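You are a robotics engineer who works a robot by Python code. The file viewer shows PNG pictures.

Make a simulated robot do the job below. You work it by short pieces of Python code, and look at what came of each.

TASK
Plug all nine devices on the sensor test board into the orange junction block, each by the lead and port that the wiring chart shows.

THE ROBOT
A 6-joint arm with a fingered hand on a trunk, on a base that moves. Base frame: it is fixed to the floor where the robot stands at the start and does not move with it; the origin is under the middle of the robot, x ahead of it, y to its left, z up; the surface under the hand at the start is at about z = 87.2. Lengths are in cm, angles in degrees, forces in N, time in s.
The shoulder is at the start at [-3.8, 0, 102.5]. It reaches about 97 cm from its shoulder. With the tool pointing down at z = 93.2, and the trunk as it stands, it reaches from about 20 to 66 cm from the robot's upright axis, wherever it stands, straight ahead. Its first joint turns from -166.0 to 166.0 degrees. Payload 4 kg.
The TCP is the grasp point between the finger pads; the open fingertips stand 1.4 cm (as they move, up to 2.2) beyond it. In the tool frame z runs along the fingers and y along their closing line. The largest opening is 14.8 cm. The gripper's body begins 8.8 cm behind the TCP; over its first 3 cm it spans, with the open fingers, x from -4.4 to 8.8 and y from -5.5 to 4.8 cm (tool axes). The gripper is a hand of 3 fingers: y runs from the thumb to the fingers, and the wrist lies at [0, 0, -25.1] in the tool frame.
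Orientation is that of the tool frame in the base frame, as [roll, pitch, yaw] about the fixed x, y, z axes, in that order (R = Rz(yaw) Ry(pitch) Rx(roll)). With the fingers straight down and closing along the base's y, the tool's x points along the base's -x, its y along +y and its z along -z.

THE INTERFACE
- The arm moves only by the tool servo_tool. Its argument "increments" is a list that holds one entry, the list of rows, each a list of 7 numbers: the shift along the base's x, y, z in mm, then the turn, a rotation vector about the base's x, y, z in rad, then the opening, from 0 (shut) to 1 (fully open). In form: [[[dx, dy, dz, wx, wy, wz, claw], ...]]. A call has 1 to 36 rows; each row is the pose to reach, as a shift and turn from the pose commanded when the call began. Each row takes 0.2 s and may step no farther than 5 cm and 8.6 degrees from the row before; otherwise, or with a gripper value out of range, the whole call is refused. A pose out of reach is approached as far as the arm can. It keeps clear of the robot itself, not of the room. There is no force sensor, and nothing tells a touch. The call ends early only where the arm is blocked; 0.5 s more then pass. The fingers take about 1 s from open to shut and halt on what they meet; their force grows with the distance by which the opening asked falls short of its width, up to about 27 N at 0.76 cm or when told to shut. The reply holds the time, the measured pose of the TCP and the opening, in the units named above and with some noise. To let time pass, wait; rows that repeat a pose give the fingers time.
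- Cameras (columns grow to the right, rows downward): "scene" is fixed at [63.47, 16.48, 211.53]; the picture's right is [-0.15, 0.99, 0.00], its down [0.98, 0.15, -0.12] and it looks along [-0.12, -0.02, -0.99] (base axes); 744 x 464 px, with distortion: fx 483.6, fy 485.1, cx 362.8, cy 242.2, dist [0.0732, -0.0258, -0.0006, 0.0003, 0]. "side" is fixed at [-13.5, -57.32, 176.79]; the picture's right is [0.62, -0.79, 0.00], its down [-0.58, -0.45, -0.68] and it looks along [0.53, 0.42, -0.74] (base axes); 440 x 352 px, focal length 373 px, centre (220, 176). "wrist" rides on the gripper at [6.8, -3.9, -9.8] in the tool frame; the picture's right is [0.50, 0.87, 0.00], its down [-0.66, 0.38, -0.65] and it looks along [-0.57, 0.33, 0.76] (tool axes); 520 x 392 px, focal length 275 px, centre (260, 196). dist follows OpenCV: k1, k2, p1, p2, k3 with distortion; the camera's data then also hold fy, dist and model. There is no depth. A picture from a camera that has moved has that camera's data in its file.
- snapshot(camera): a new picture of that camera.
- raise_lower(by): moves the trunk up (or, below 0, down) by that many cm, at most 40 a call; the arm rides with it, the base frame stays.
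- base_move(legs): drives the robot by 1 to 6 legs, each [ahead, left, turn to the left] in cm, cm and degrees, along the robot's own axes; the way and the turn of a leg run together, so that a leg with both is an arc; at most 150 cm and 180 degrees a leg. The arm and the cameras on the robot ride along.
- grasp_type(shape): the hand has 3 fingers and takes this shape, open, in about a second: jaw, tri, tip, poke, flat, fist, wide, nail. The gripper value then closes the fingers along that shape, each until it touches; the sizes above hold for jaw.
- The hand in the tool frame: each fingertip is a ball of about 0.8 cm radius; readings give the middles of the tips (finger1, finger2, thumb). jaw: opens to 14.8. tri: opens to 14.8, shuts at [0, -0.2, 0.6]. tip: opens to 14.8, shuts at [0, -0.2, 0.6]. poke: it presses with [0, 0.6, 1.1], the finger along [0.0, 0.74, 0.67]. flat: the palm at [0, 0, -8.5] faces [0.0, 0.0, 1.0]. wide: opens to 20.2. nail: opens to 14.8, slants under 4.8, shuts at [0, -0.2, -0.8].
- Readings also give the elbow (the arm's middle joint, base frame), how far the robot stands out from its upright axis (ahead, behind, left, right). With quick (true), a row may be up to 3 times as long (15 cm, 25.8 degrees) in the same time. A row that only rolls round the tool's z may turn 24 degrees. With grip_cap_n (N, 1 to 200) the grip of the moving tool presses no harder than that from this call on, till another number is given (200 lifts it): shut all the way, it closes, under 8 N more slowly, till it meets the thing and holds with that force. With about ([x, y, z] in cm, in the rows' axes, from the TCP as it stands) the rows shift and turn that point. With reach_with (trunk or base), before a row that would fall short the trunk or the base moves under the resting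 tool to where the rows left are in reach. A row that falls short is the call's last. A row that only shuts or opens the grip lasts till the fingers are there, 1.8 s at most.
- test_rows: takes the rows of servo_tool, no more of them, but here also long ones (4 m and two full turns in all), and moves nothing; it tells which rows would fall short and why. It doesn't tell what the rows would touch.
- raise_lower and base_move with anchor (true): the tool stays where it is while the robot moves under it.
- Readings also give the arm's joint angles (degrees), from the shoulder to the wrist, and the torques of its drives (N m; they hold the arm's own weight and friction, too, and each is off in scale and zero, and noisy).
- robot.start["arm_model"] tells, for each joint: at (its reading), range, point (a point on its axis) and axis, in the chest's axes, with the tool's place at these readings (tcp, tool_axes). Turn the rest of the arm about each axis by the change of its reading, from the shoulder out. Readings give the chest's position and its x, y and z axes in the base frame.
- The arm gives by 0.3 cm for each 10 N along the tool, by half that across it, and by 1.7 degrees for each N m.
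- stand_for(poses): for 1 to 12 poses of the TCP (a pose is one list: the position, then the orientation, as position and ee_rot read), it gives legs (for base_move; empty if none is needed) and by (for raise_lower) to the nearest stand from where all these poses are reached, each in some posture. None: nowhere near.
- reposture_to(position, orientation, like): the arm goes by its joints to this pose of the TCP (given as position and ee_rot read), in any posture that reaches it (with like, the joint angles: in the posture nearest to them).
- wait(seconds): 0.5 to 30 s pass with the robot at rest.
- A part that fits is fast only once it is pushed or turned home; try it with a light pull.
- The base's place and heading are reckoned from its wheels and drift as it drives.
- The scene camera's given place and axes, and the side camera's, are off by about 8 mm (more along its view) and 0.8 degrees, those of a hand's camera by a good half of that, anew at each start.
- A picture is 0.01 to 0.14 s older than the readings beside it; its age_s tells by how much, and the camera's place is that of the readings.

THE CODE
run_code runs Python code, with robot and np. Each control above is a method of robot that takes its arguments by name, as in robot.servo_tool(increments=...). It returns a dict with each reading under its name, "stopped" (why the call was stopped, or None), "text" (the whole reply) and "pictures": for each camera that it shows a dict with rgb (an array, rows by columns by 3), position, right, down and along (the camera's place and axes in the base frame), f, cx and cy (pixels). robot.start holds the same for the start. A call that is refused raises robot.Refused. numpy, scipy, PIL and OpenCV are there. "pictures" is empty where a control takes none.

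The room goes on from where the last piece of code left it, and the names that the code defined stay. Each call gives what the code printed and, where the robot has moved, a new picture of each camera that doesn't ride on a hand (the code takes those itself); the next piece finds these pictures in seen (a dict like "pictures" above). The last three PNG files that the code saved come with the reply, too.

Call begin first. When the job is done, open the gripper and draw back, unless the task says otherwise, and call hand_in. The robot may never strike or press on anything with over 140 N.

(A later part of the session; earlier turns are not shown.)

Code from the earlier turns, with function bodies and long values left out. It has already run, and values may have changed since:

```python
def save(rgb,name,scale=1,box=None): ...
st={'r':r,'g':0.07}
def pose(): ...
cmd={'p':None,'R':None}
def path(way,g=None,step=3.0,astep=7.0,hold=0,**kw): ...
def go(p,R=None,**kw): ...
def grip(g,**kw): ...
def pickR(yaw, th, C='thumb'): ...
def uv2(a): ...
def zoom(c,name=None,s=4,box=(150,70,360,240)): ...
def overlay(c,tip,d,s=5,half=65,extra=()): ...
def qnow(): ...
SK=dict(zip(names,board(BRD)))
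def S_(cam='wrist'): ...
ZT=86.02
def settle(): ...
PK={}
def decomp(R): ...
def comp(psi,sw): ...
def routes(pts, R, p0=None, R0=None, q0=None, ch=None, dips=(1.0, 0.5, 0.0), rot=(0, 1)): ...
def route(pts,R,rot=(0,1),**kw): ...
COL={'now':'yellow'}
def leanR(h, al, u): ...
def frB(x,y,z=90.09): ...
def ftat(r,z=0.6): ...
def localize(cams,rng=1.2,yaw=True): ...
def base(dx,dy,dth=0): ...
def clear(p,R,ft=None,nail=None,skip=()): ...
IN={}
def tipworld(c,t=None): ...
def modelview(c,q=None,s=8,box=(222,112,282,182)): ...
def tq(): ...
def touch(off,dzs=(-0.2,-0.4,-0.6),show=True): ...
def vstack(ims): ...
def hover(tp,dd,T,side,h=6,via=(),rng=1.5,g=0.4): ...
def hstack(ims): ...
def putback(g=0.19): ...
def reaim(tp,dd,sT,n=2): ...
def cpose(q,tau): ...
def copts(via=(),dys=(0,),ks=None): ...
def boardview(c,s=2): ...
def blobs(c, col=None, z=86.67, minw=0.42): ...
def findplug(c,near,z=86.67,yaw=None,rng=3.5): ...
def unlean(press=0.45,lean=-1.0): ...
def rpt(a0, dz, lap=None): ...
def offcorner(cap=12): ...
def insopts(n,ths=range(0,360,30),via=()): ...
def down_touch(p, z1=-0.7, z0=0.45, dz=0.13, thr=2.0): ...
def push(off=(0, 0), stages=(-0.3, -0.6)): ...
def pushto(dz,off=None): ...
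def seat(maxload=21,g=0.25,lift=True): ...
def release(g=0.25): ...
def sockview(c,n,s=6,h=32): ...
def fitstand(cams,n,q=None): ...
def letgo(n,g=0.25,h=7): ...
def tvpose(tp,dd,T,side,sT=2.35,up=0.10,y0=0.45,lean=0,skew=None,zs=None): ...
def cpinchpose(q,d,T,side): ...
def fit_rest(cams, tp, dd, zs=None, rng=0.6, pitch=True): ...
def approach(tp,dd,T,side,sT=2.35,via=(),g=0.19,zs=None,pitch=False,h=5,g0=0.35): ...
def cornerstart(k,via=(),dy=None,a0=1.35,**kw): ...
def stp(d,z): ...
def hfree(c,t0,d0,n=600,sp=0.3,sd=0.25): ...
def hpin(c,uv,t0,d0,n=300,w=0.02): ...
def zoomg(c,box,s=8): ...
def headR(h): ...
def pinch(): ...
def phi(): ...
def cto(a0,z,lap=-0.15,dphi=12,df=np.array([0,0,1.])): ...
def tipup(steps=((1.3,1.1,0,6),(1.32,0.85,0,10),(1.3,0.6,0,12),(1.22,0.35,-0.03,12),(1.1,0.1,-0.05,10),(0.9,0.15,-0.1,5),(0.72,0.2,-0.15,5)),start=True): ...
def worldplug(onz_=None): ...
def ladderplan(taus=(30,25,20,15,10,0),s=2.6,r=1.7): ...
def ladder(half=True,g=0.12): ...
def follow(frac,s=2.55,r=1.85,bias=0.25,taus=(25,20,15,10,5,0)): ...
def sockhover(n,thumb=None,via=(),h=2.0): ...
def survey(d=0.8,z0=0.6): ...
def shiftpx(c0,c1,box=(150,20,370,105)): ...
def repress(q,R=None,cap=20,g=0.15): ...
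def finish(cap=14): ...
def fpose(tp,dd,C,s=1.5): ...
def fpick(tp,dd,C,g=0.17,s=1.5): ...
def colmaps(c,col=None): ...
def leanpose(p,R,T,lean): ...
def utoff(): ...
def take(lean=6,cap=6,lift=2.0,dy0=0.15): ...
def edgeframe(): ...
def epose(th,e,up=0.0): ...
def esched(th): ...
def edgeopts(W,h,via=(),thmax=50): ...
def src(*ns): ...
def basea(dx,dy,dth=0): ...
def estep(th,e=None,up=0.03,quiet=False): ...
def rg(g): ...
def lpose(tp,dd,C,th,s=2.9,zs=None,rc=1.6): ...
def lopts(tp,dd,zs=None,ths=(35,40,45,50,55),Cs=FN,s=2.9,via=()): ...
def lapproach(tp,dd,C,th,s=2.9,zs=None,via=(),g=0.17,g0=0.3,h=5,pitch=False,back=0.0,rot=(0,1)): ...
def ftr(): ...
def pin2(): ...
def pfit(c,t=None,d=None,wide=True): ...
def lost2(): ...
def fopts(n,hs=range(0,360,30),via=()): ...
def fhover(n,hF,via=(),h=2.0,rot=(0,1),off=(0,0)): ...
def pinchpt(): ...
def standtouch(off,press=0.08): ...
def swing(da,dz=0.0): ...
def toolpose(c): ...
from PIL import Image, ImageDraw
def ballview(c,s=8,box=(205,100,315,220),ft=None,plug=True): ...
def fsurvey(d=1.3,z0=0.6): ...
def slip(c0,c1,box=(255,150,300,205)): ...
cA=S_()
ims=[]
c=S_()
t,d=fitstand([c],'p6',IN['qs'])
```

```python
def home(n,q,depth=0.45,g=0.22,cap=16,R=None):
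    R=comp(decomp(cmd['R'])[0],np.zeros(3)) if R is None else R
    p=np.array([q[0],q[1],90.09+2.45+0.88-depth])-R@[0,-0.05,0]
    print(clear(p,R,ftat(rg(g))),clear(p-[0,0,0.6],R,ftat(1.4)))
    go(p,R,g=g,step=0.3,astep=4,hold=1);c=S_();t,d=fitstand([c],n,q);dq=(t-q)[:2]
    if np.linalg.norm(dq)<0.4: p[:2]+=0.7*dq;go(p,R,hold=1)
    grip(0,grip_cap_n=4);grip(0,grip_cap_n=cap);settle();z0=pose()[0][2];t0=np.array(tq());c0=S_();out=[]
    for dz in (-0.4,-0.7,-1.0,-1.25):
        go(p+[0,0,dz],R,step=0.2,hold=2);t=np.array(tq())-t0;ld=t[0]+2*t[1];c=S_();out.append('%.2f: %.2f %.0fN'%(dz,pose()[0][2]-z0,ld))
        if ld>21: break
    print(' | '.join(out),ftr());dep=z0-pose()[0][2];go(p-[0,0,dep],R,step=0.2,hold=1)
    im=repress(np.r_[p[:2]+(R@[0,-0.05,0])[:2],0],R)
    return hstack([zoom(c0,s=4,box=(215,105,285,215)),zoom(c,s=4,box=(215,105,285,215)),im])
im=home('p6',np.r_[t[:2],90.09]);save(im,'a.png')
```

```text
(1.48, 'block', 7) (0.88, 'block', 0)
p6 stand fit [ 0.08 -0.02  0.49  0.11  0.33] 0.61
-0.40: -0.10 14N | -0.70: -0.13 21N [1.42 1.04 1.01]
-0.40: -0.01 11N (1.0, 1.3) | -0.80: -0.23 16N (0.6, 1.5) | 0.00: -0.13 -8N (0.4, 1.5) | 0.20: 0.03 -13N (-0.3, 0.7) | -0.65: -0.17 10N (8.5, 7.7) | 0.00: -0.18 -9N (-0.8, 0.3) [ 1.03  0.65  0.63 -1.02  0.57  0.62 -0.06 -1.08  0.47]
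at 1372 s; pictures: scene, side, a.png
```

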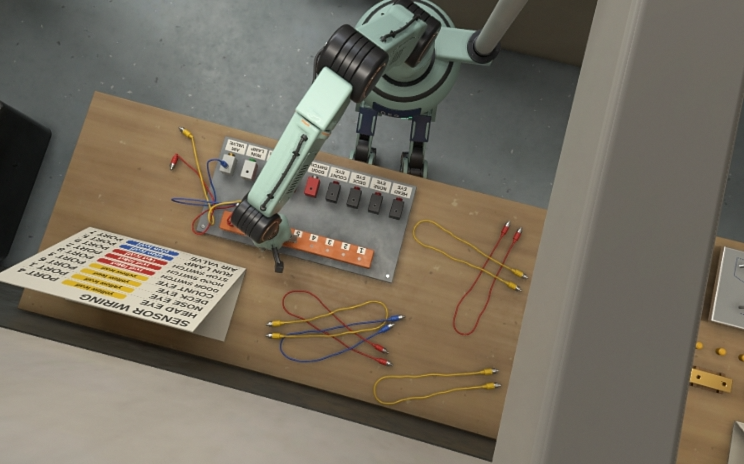

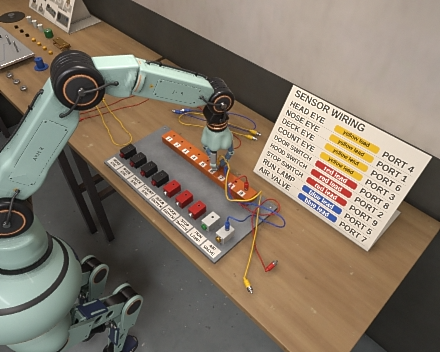

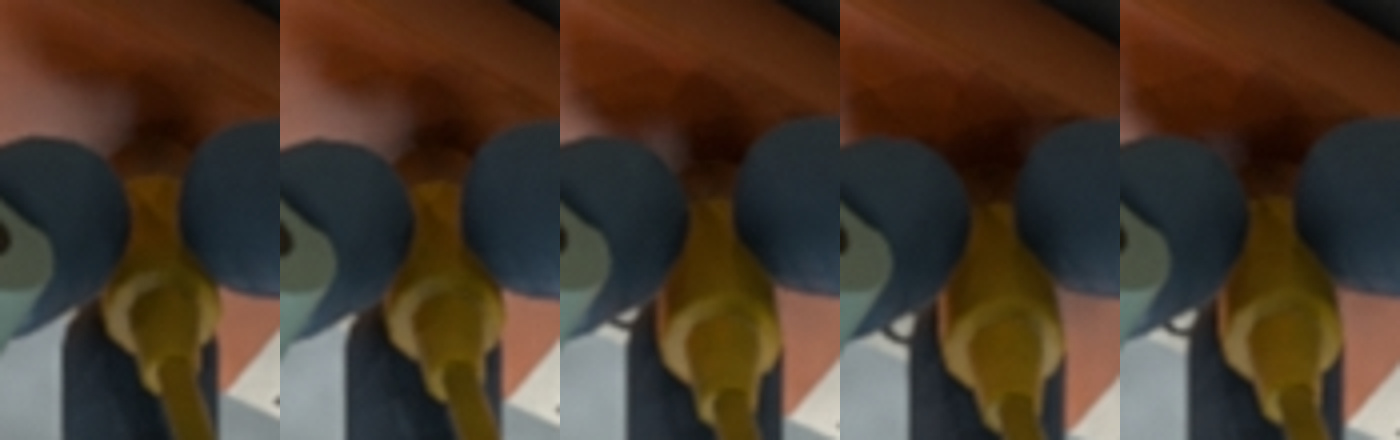

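```python
letgo('p6',h=5);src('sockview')
def sidelook(q,h,al=30,up=6.0,back=0.0,g=0.45,via=()):
    R=leanR(h,al,[0.87,-0.5]);p=q+[0,0,up]-back*uv2(h);print('clear',clear(p,R,ftat(rg(g))))
    route(list(via)+[p],R,g=g);go(p,R,hold=1);settle();return S_()
c=sidelook(SK['p6'],25,35,7.0,1.0)
localize([c],0.7,yaw=False)
for n in ('p6','p7'): fitstand([c],n)
save(hstack([boardview(c,2),vstack([sockview(c,'p6'),sockview(c,'p7')])]),'a.png')
```

```text
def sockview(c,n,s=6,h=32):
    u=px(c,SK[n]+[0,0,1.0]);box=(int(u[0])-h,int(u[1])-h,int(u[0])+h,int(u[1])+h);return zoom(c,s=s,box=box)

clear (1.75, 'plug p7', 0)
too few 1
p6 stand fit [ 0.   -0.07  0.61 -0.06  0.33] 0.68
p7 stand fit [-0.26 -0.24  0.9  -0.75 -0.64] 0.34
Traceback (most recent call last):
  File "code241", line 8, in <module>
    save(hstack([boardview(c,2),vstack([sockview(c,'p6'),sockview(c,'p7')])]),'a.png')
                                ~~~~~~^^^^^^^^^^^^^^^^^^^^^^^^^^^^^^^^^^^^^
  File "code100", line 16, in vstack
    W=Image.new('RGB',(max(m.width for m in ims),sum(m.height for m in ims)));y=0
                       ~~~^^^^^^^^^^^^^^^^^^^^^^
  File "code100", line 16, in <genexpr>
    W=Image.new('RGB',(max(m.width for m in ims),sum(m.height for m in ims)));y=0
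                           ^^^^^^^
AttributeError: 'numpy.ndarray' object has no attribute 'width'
at 1379 s; pictures: scene, side
```

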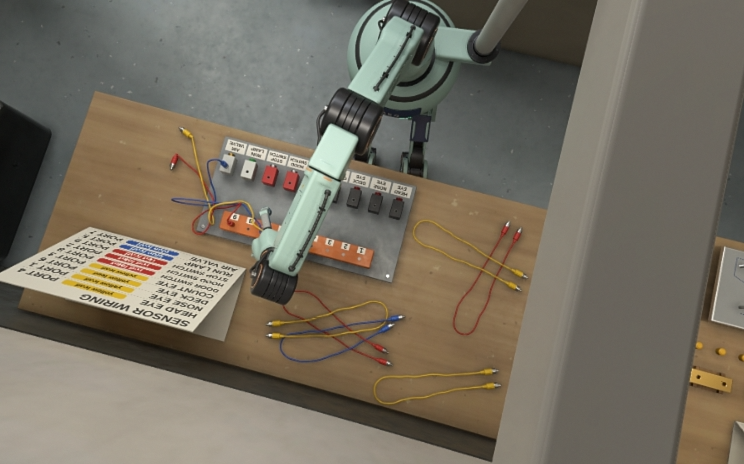

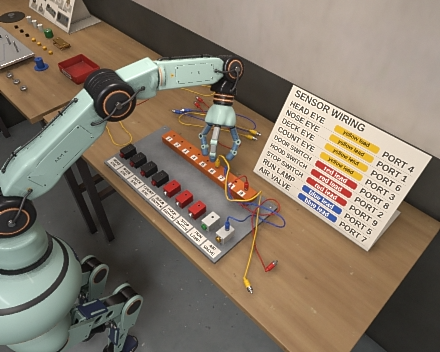

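```python
def vstack(ims):
    ims=[m if hasattr(m,'width') else Image.fromarray(np.asarray(m)) for m in ims]
    W=Image.new('RGB',(max(m.width for m in ims),sum(m.height for m in ims)));y=0
    for m in ims: W.paste(m,(0,y));y+=m.height
    return W
def gam(im,g=0.65): return Image.fromarray((255*(np.asarray(im)/255.)**g).astype(np.uint8))
save(hstack([boardview(c,2),vstack([gam(sockview(c,'p6')),gam(sockview(c,'p7'))])]),'a.png')
```

```text
at 1379 s; pictures: a.png
```

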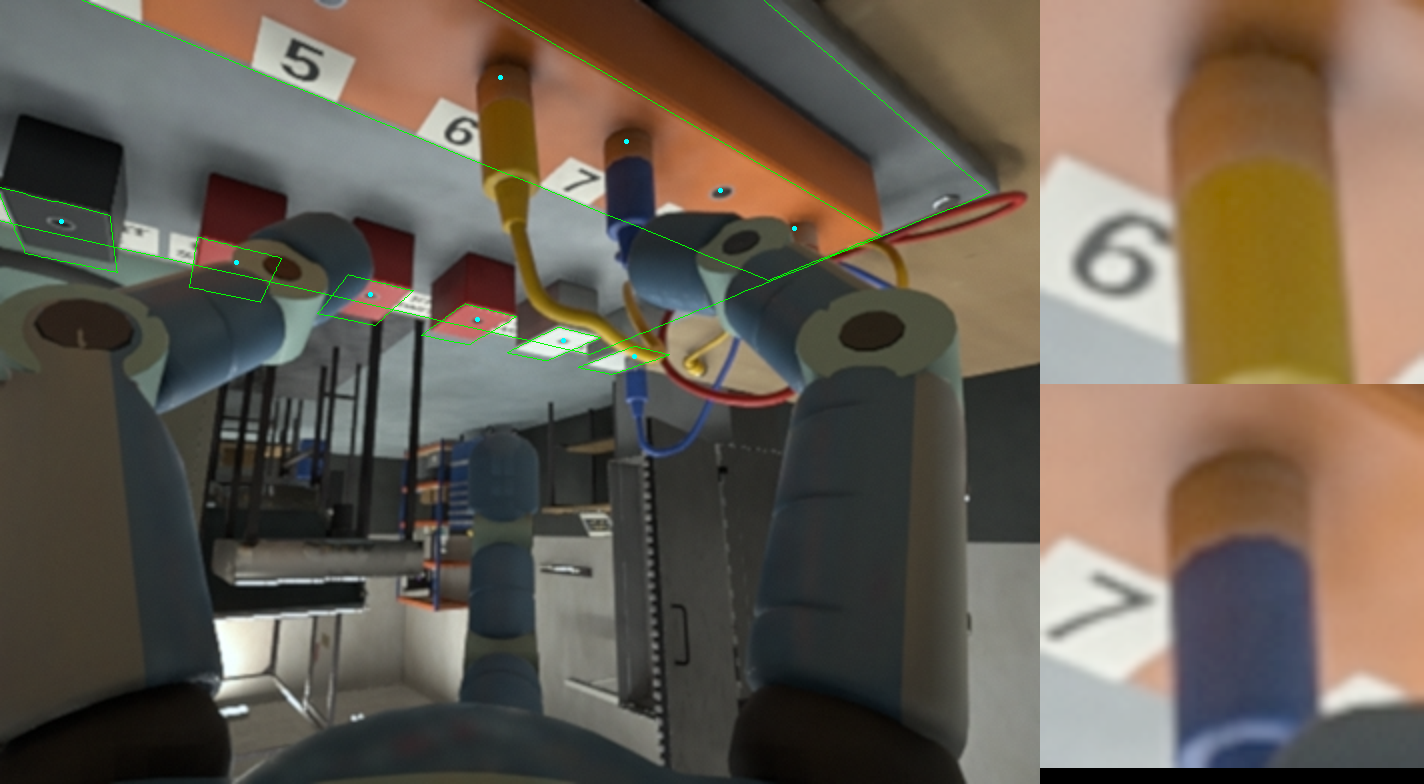

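```python
R=leanR(173,45,[0.87,-0.5]);p=frB(-5.0,-5.3,94.2);print(clear(p,R,ftat(rg(0.45))))
go(cmd['p']+[0,3,4]);way,Q,d=routes([p+[0,2,6],p],R);print(Q if way is None else (Q[-1].round(),d))
if way: path(way);go(p,R,hold=1);settle();c=S_();save(hstack([boardview(c,2),vstack([gam(sockview(c,'p6')),gam(sockview(c,'p7'))])]),'a.png')
```

```text
(2.5, 'plug p6', 7)
['limit [  41.77    7.46  127.79   98.86   29.74 -181.39]', 'limit [  41.77    7.45  127.8    98.85   29.74 -181.37]', 'limit [  41.77    7.46  127.79   98.86   29.74 -181.39]', 'limit [ 26.82   8.85  99.38  -1.62  51.74 175.11]', 'limit [ 28.5   11.93  94.24   2.59  59.06 171.12]', 'limit [ 30.09  15.41  89.29   5.92  65.85 174.02]']
at 1380 s; pictures: scene, side
```

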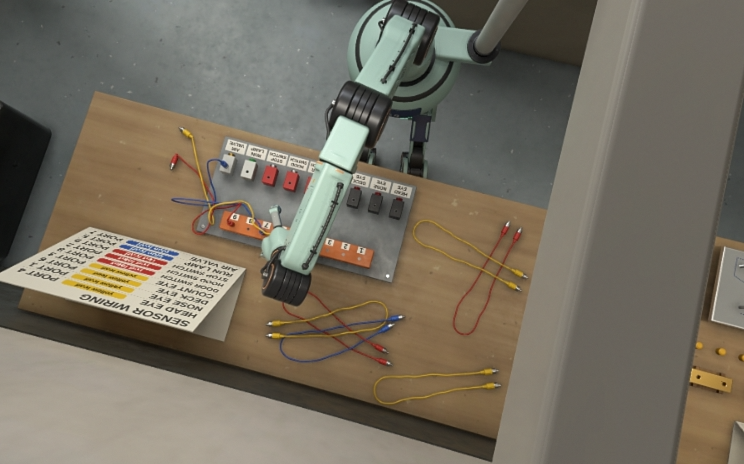

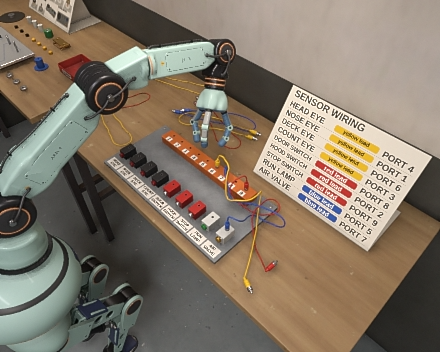

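```python
def lowview(q,hs,al=47,dist=5.0,z=93.2,g=0.45,via=()):
    for h in hs:
        R=leanR(h,al,[0.87,-0.5]);p=np.r_[(q+dist*uv2(h))[:2],z];cl=clear(p,R,ftat(rg(g)));way,Q,d=routes(list(via)+[p+[0,0,6],p],R)
        print(h,cl,bool(way))
        if way and cl[0]>0.8: path(way,g=g);go(p,R,hold=1);settle();return S_()
c=lowview(SK['p6'],(20,30,40,50,60,120,130))
for n in ('p6',): fitstand([c],n)
save(hstack([boardview(c,2),vstack([gam(sockview(c,'p6')),gam(sockview(c,'p7'))])]),'a.png')
```

```text
20 (1.61, 'plug p6', 7) False
30 (0.78, 'block', 14) False
40 (0.4, 'block', 14) True
50 (0.4, 'block', 14) True
60 (0.4, 'block', 14) True
120 (0.39, 'block', 0) True
130 (0.39, 'block', 0) True
Traceback (most recent call last):
  File "code244", line 7, in <module>
    for n in ('p6',): fitstand([c],n)
                      ~~~~~~~~^^^^^^^
  File "code151", line 8, in fitstand
    x,s=fitplug(cams,fun,[0,0,0.88,0,0],[0.1]*5,[np.array([i,j,k,0,0]) for i in(-.2,0,.2) for j in (-.2,0,.2) for k in (-.4,-.2,0,.2)])
        ~~~~~~~^^^^^^^^^^^^^^^^^^^^^^^^^^^^^^^^^^^^^^^^^^^^^^^^^^^^^^^^^^^^^^^^^^^^^^^^^^^^^^^^^^^^^^^^^^^^^^^^^^^^^^^^^^^^^^^^^^^^^^^^
  File "code48", line 23, in fitplug
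    x=np.array(x0,float);sc_=np.array(sc_,float);FM=[fmask(c) for c in cams];CM=[colmaps(c) for c in cams]
                                                     ~~~~~^^^
  File "code19", line 37, in fmask
    h=cv2.cvtColor(cv2.GaussianBlur(np.ascontiguousarray(c['rgb']),(3,3),0),cv2.COLOR_RGB2HSV).astype(float)
                                                         ~^^^^^^^
TypeError: 'NoneType' object is not subscriptable
at 1380 s; pictures: none, as the robot has not moved
```

```python
c=lowview(SK['p6'],(40,50),z=94.0,dist=4.0)
for n in ('p6',): fitstand([c],n)
save(hstack([boardview(c,2),vstack([gam(sockview(c,'p6')),gam(sockview(c,'p7'))])]),'a.png')
```

```text
40 (1.2, 'block', 14) True
p6 stand fit [-0.51 -0.54  0.67 -0.48  0.01] 0.6
at 1384 s; pictures: scene, side, a.png
```

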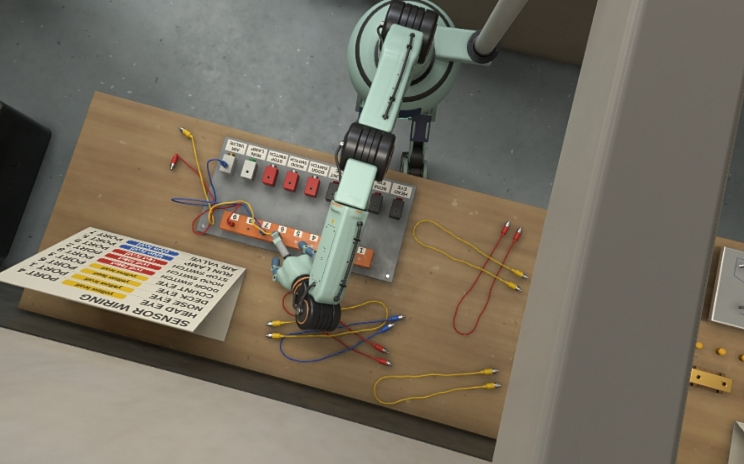

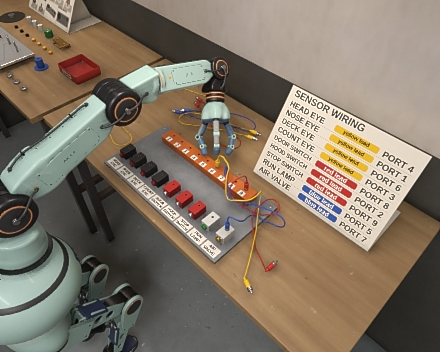

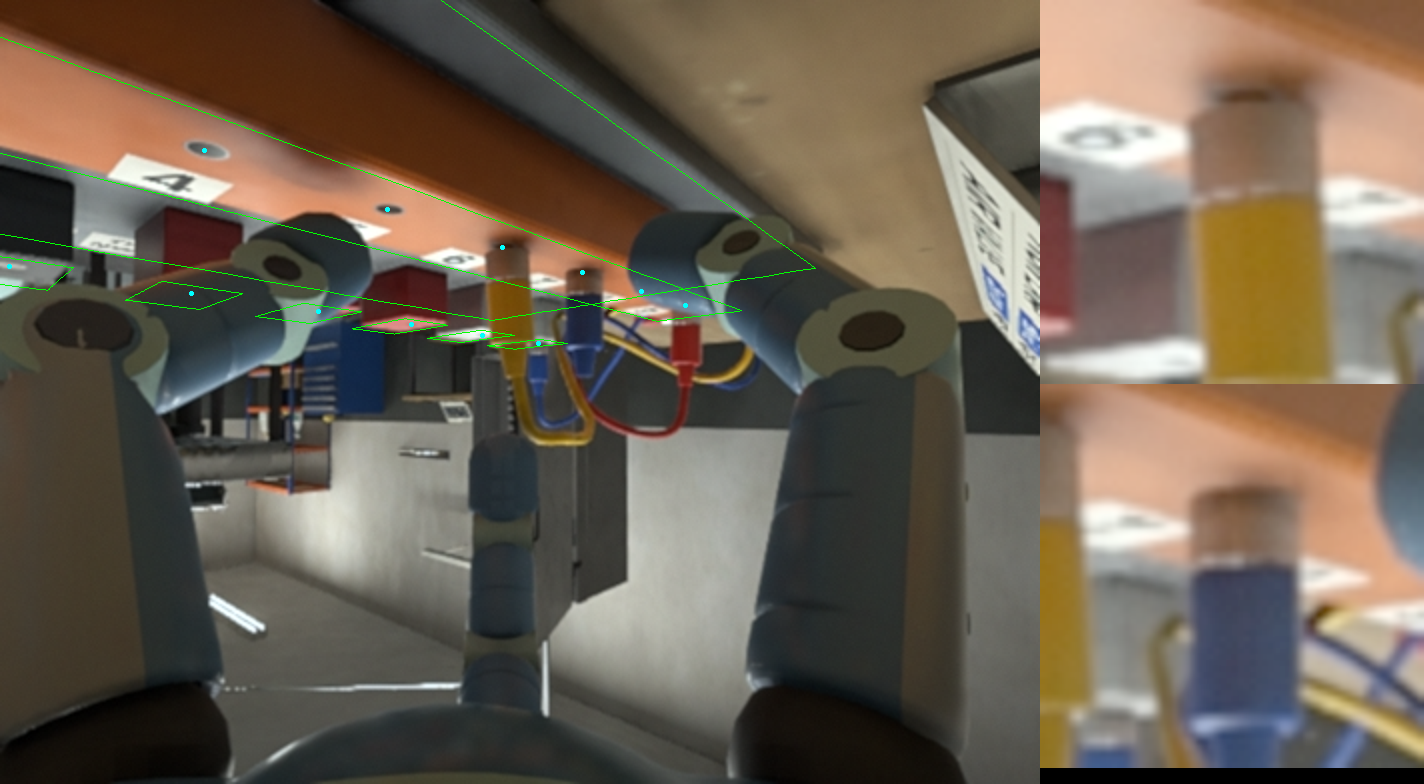

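```python
def wiggle(p,R,r1=0.25,turns=3,n=45):
    ts=np.linspace(0,1,n);rr=r1*np.sin(np.pi*ts);way=[(p+[r*np.cos(2*np.pi*turns*t),r*np.sin(2*np.pi*turns*t),0],R) for r,t in zip(rr,ts)]
    path(way,hold=2)
def grabstand(n,R,zc=2.45,g=0.22,q=None,via=()):
    q=SK[n] if q is None else q
    p=np.array([q[0],q[1],90.09+zc])-R@[0,-0.05,0];route(list(via)+[p+[0,0,6]],R,g=0.3);settle();c=S_();localize([c],0.7,yaw=False)
    q=SK[n];p=np.array([q[0],q[1],90.09+zc])-R@[0,-0.05,0]
    print(clear(p,R,ftat(rg(g)),skip=('plug '+n,)));go(p,R,g=g,step=1.0,hold=2);return p
go(cmd['p']+[0,0,6])
R=pickR(83,0,'thumb');p=grabstand('p6',R,2.6);c=S_();fitstand([c],'p6')
grip(0,grip_cap_n=4);print(ftr());grip(0,grip_cap_n=20);settle();print(ftr());z0=pose()[0][2];t0=np.array(tq());c0=S_()
def rep(tag):
    zz=[];
    t=np.array(tq())-t0;print(tag,'dz %.2f'%(pose()[0][2]-z0),'load %.0f'%(t[0]+2*t[1]),(pose()[0]-cmd['p'])[:2])
go(p-[0,0,0.6],R,step=0.2,hold=2);rep('press')
wiggle(p-[0,0,0.6],R);rep('wiggled');c1=S_()
go(p-[0,0,0.85],R,step=0.2,hold=2);rep('more');c2=S_()
save(hstack([gam(zoom(k,s=5,box=(205,95,295,215))) for k in (c,c0,c1,c2)]),'a.png')
```

```text
board shift [-0.01  0.02] yaw 0.00 n 4 res med 0.03 max 0.04
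(1.2, 'block', 7)
p6 stand fit [ 0.05 -0.03  0.59 -0.15  0.3 ] 0.6
[1.31 1.28 1.31]
[1.29 1.16 1.2 ]
press dz -0.09 load 14 [ 0.  -0.2]
wiggled dz -0.20 load 8 [-0.04 -0.22]
more dz -0.26 load 14 [-0.05 -0.25]
at 1405 s; pictures: scene, side, a.png
```

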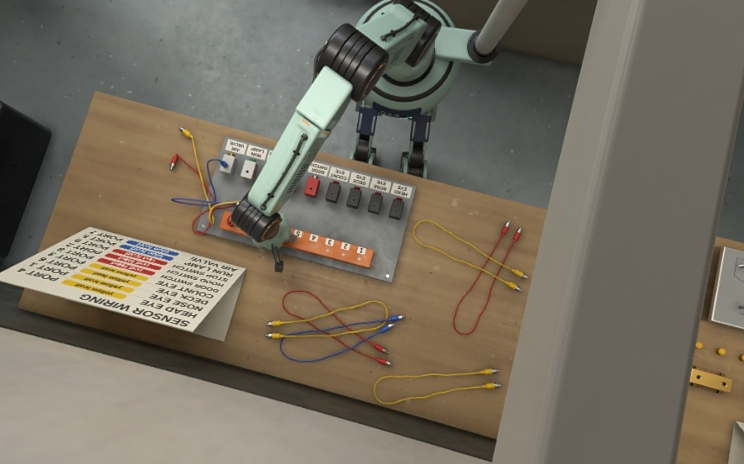

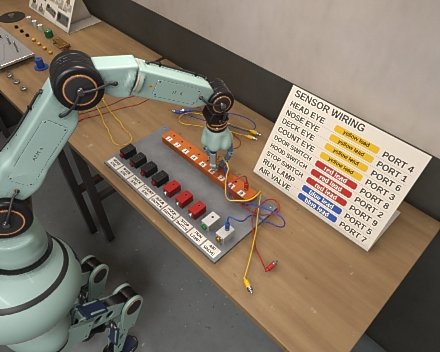

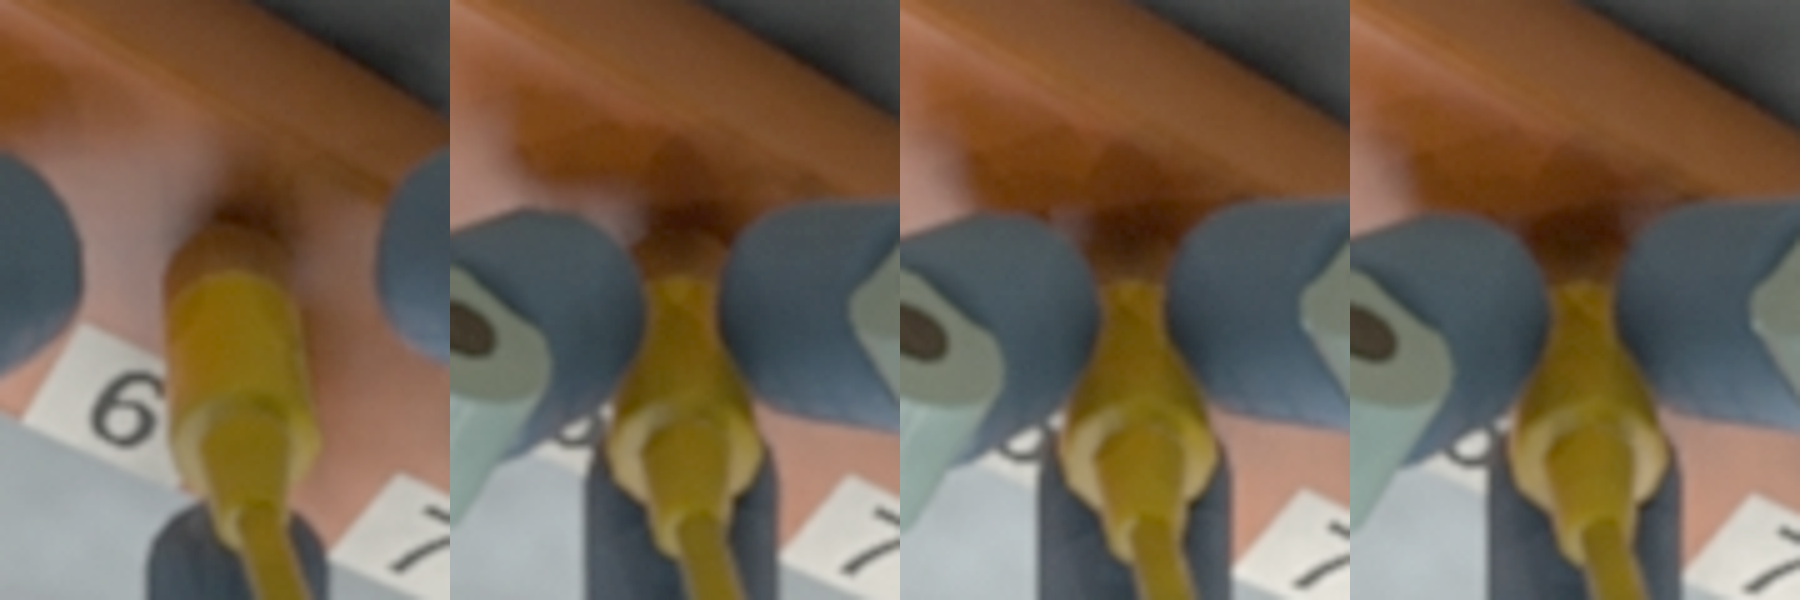

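```python
go(p-[0,0,1.05],R,step=0.2,hold=2);rep('more')
wiggle(p-[0,0,1.05],R,r1=0.2);rep('wiggled')
go(p-[0,0,1.25],R,step=0.2,hold=2);rep('more');c3=S_()
go(p-[0,0,0.4],R,step=0.2,hold=2);rep('unloaded')
letgo('p6',h=5)
c=lowview(SK['p6'],(40,50),z=94.0,dist=4.0)
save(hstack([gam(zoom(c3,s=5,box=(205,95,295,215))),gam(sockview(c,'p6',s=8)),gam(sockview(c,'p7',s=8))]),'a.png')
```

```text
more dz -0.30 load 18 [-0.03 -0.21]
wiggled dz -0.45 load 16 [-0.05 -0.01]
more dz -0.47 load 21 [-0.05 -0.  ]
unloaded dz -0.21 load 1 [-0.04 -0.05]
40 (1.2, 'block', 14) True
at 1427 s; pictures: scene, side, a.png
```

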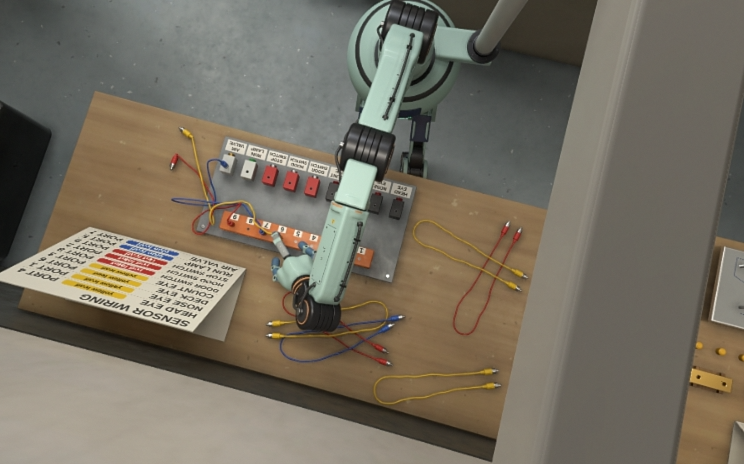

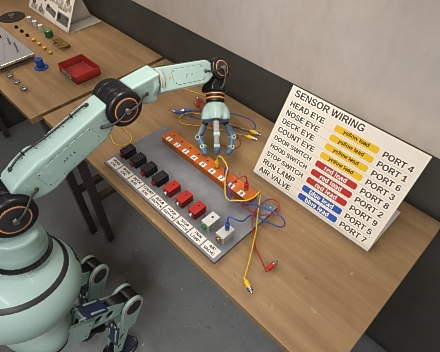

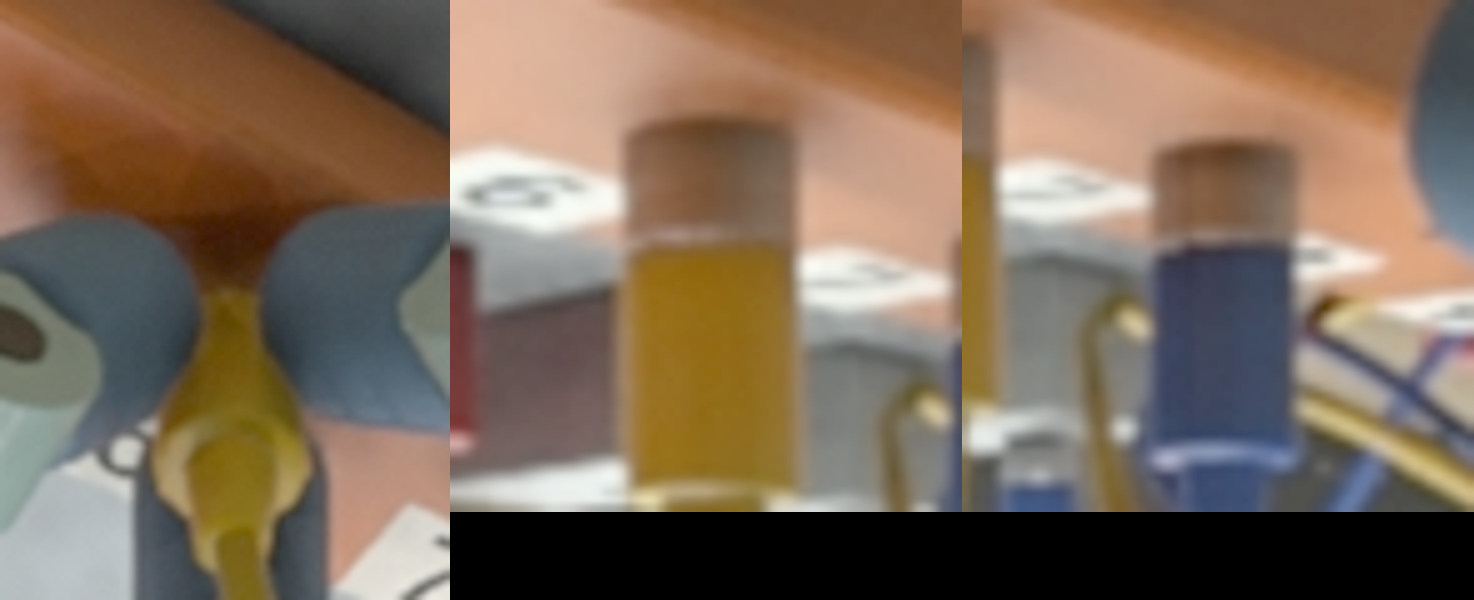

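```python
go(cmd['p']+[0,0,8]);route([[42,5,108]],pickR(120,0))
base(0,-34)
route([[33,-36,100]],pickR(0,0,'thumb'),g=0.6);settle();c=S_();localize([c],1.5)
cs=S_('scene');save(cs['rgb'],'b.png',5,box=(140,100,290,260))
save(boardview(c,2),'a.png');print(qnow())
```

```text
[2.4, -16.34, -1.5] [41.27, -30.37, 108.13] None
too few 1
[ 32.3  -2.3 113.5   6.8  59.8 143.3]
at 1439 s; pictures: scene, side, b.png, a.png
```

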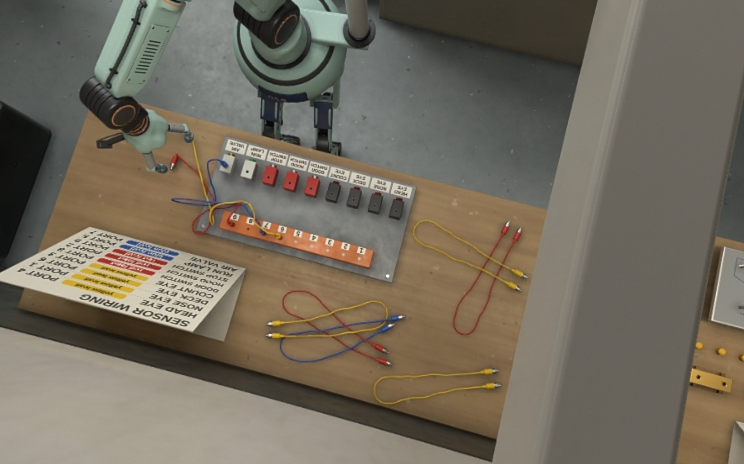

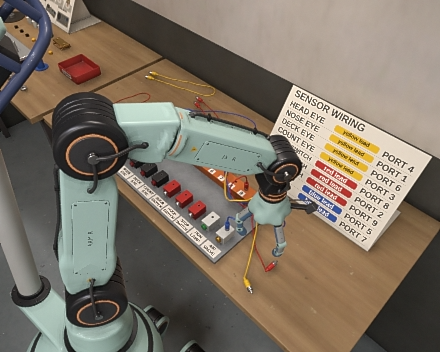

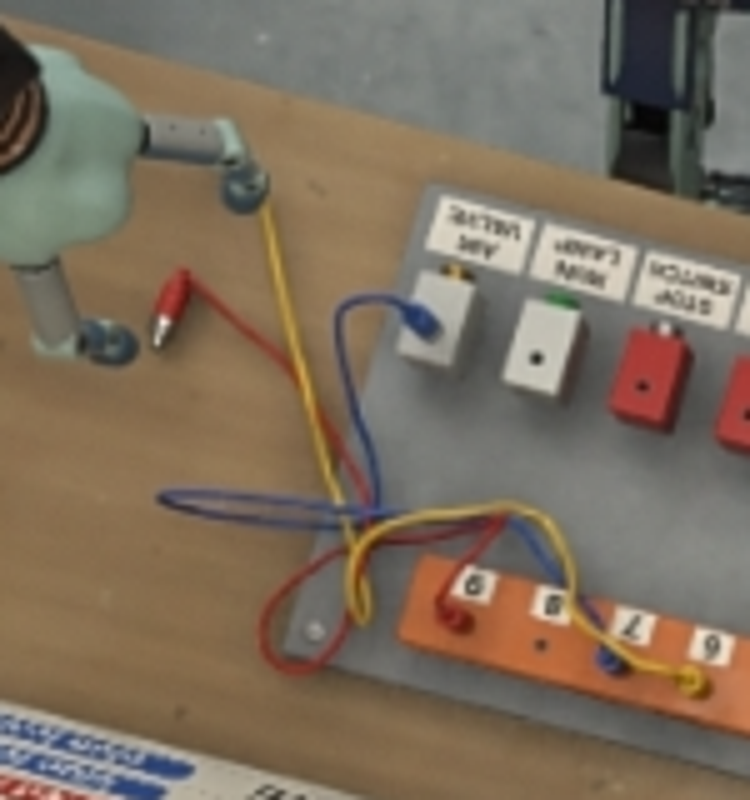

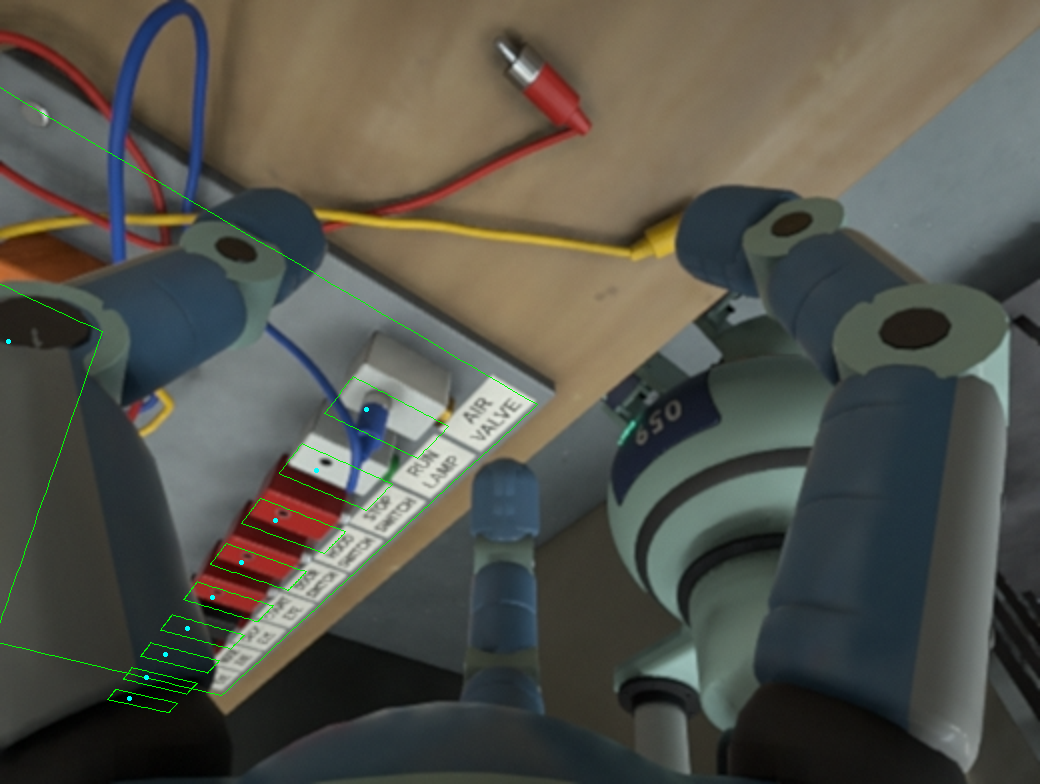

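```python
def relocate(p=None,h=None):
    p=frB(-9,3,101) if p is None else p
    R=cmd['R'] if h is None else pickR(h,0)
    route([p],R,g=0.6);settle();c=S_();localize([c],1.6);localize([c],0.6);return c
go(cmd['p']+[0,0,3]);c=relocate(frB(-10,-2,101),60)
route([[29,-33,101]],pickR(0,0),g=0.6);settle();c=S_()
COL['now']='yellow';tp,dd=findplug(c,(27,-35))
lopts(tp,dd,ZT,ths=(42,48,53),Cs=('thumb','f1'))
save(hstack([overlay(c,tp,dd,s=4,half=60),boardview(c,2)]),'a.png')
```

```text
board shift [-0.05 -0.84] yaw -0.36 n 4 res med 0.04 max 0.11
board shift [0. 0.] yaw 0.00 n 4 res med 0.04 max 0.11
plug [ 23.7  -39.4   86.67] -122.0 0.78
thumb 42 (2.28, 'plug AIR', 21) (-0.0, 'table', 0) (238, array([ 10.,  12., 132., -47.,  55., -31.]), None)
thumb 48 (1.0, 'plug AIR', 21) (-0.0, 'table', 0) (238, array([  7.,  15., 131., -50.,  60., -26.]), None)
thumb 53 (-0.0, 'plug AIR', 21) (-0.1, 'plug AIR', 21) (238, array([  5.,  18., 130., -52.,  64., -22.]), None)
f1 42 (2.28, 'plug AIR', 21) (-0.0, 'table', 14) (358, array([  10.,   12.,  132.,  -47.,   55., -151.]), None)
f1 48 (1.0, 'plug AIR', 21) (-0.0, 'table', 14) (358, array([   7.,   15.,  131.,  -50.,   60., -146.]), None)
f1 53 (-0.0, 'plug AIR', 21) (-0.1, 'plug AIR', 21) (358, array([   5.,   18.,  130.,  -52.,   64., -142.]), None)
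at 1448 s; pictures: scene, side, a.png
```

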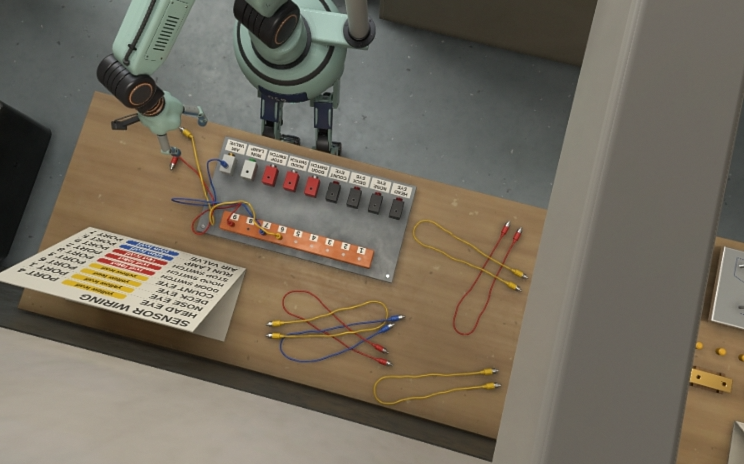

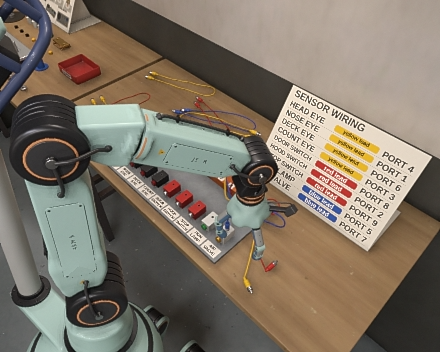

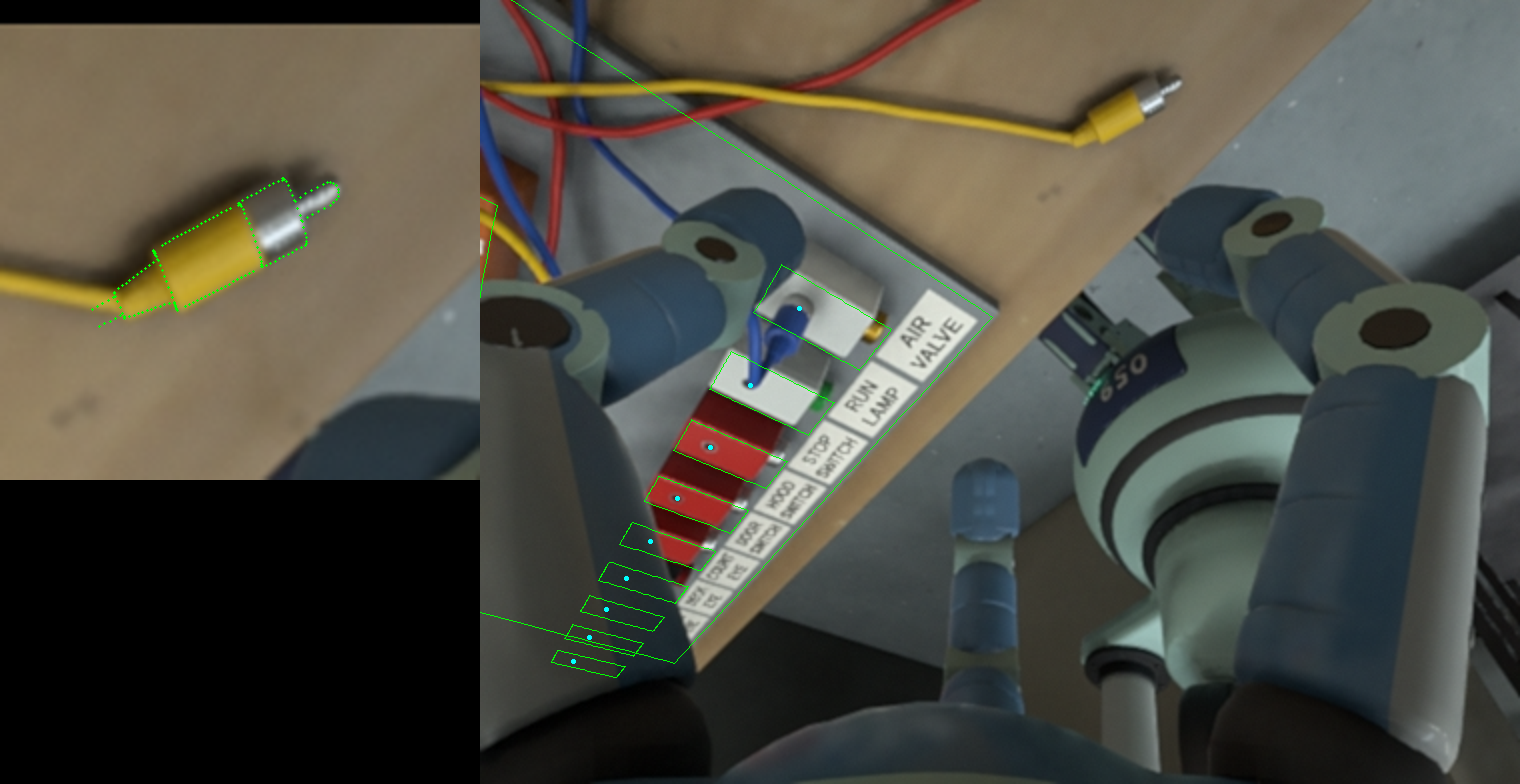

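```python
def ltake(press=0.08,cap=5,g=0.085,lift=1.2):
    p,R,tp,dd=[PK[k] for k in ('p','R','tp','dd')]
    go(p+[0,0,0.6],R,g=0.14,hold=1,step=0.25)
    zc=down_touch(p,z1=-0.5,z0=0.4,dz=0.12,thr=1.5)
    if zc is None: zc=-0.2
    go(p+[0,0,zc-press],R,hold=1,step=0.2);c0=S_();print('zc %.2f'%zc,'heights',((pose()[0]+np.array(st['r']['fingertips'])@R.T)[:,2]-PK['zs']).round(2))
    grip(g,grip_cap_n=cap);c1=S_();PK['c0'],PK['c1']=c0,c1
    i1=pfit(c1,R.T@(tp-pose()[0]),R.T@dd)
    go(p+[0,0,0.4],R,step=0.2);go(p+[0,0,lift],R,step=0.4,hold=2);c2=S_();i2=pfit(c2);print(st['r']['fingertips'])
    return hstack([zoom(c0,s=4,box=(190,90,310,210)),i1,i2])
go([28,-36,105])
im0=lapproach(tp,dd,'thumb',47,2.9,ZT,via=[[27,-38,103]],rot=(0,0.5));im=ltake();save(im0,'a.png');save(im,'b.png')
```

```text
5cm [ 23.85 -39.36  86.67] -119.6 -0.0 0.73
2.0 [ 23.87 -39.27  86.67] -119.7 -0.0 0.77 off [0.02 0.1  0.  ] (1.02, 'plug AIR', 21)
0.7 [ 23.64 -39.2   86.67] -120.4 -0.0 0.8 off [-0.21  0.05  0.  ] (1.09, 'plug AIR', 21)
0.7 [ 23.7  -39.33  86.67] -119.8 -0.0 0.83 off [ 0.04 -0.12  0.  ] (1.16, 'plug AIR', 21)
touch 0.28:0.7 0.16:0.4 0.04:0.8 -0.08:1.3 -0.20:3.6 pose z -0.09
zc 0.02 heights [0.94 0.88 2.79]
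fit [-0.03 -1.48  2.79] s 3.13 off 0.20 skew -1 gap 2.62 F 1.64 phi 45 sc 0.67 [1.4  1.46 1.37]
fit [-0.03 -1.49  2.78] s 3.12 off 0.19 skew -1 gap 2.62 F 1.62 phi 45 sc 0.69 [1.4  1.46 1.37]
[[1.29, 0.54, 0.38], [-1.33, 0.6, 0.47], [0.04, -1.37, 0.35]]
at 1479 s; pictures: scene, side, a.png, b.png
```

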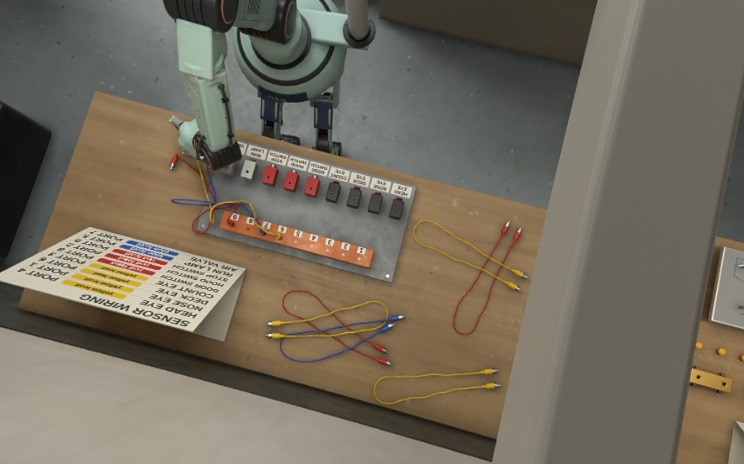

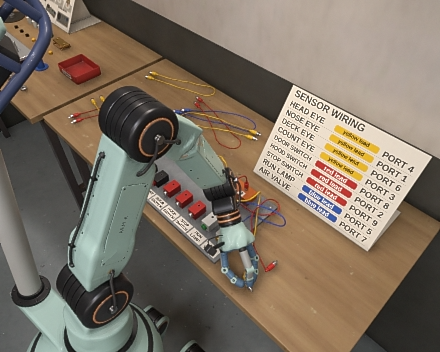

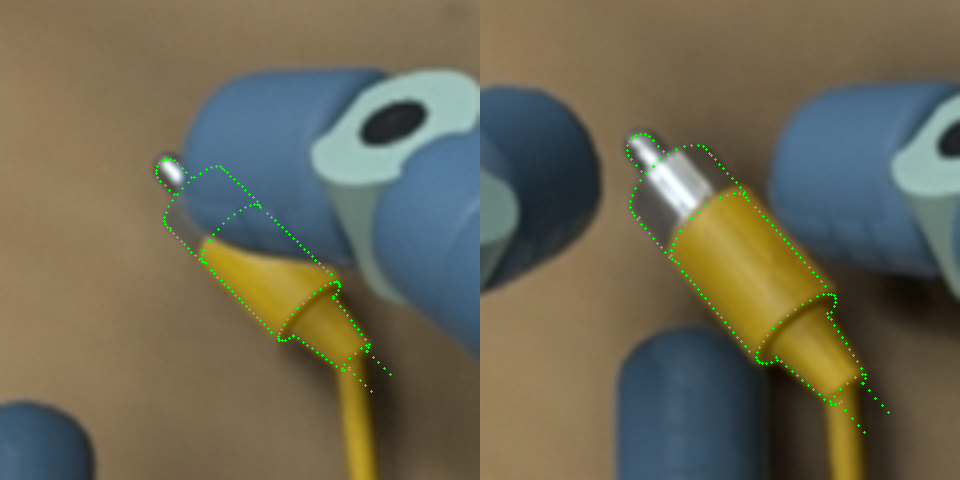

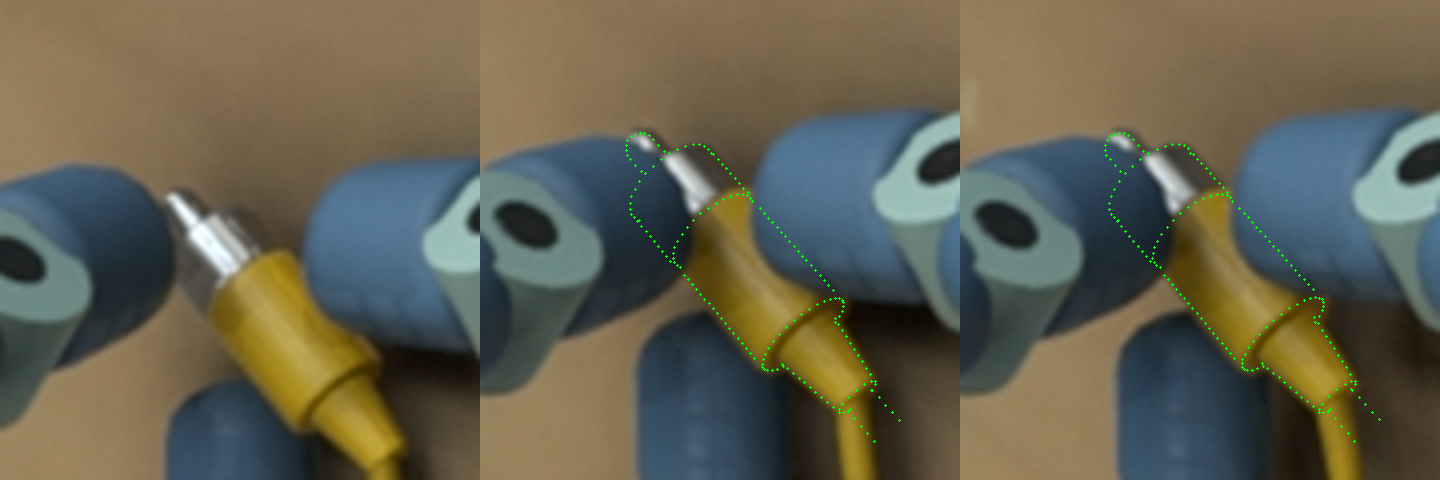

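```python
p=cmd['p'].copy();go(p+[1,0.5,4],step=1.0)
route([[30,-37,97],[36,-34,105]],pickR(200,10),step=1.5)
route([[41,-27,108],[42,-17,107]],pickR(130,0),step=1.5)
c=S_();im=pfit(c);save(hstack([im,boardview(c,2)]),'a.png')
cs=S_('side');save(cs['rgb'],'b.png',4,box=(150,110,320,300))
```

```text
fit [ 0.1  -1.62  2.64] s 3.11 off 0.21 skew 2 gap 2.62 F 1.55 phi 49 sc 0.61 [1.4  1.46 1.37]
at 1492 s; pictures: scene, side, a.png, b.png
```

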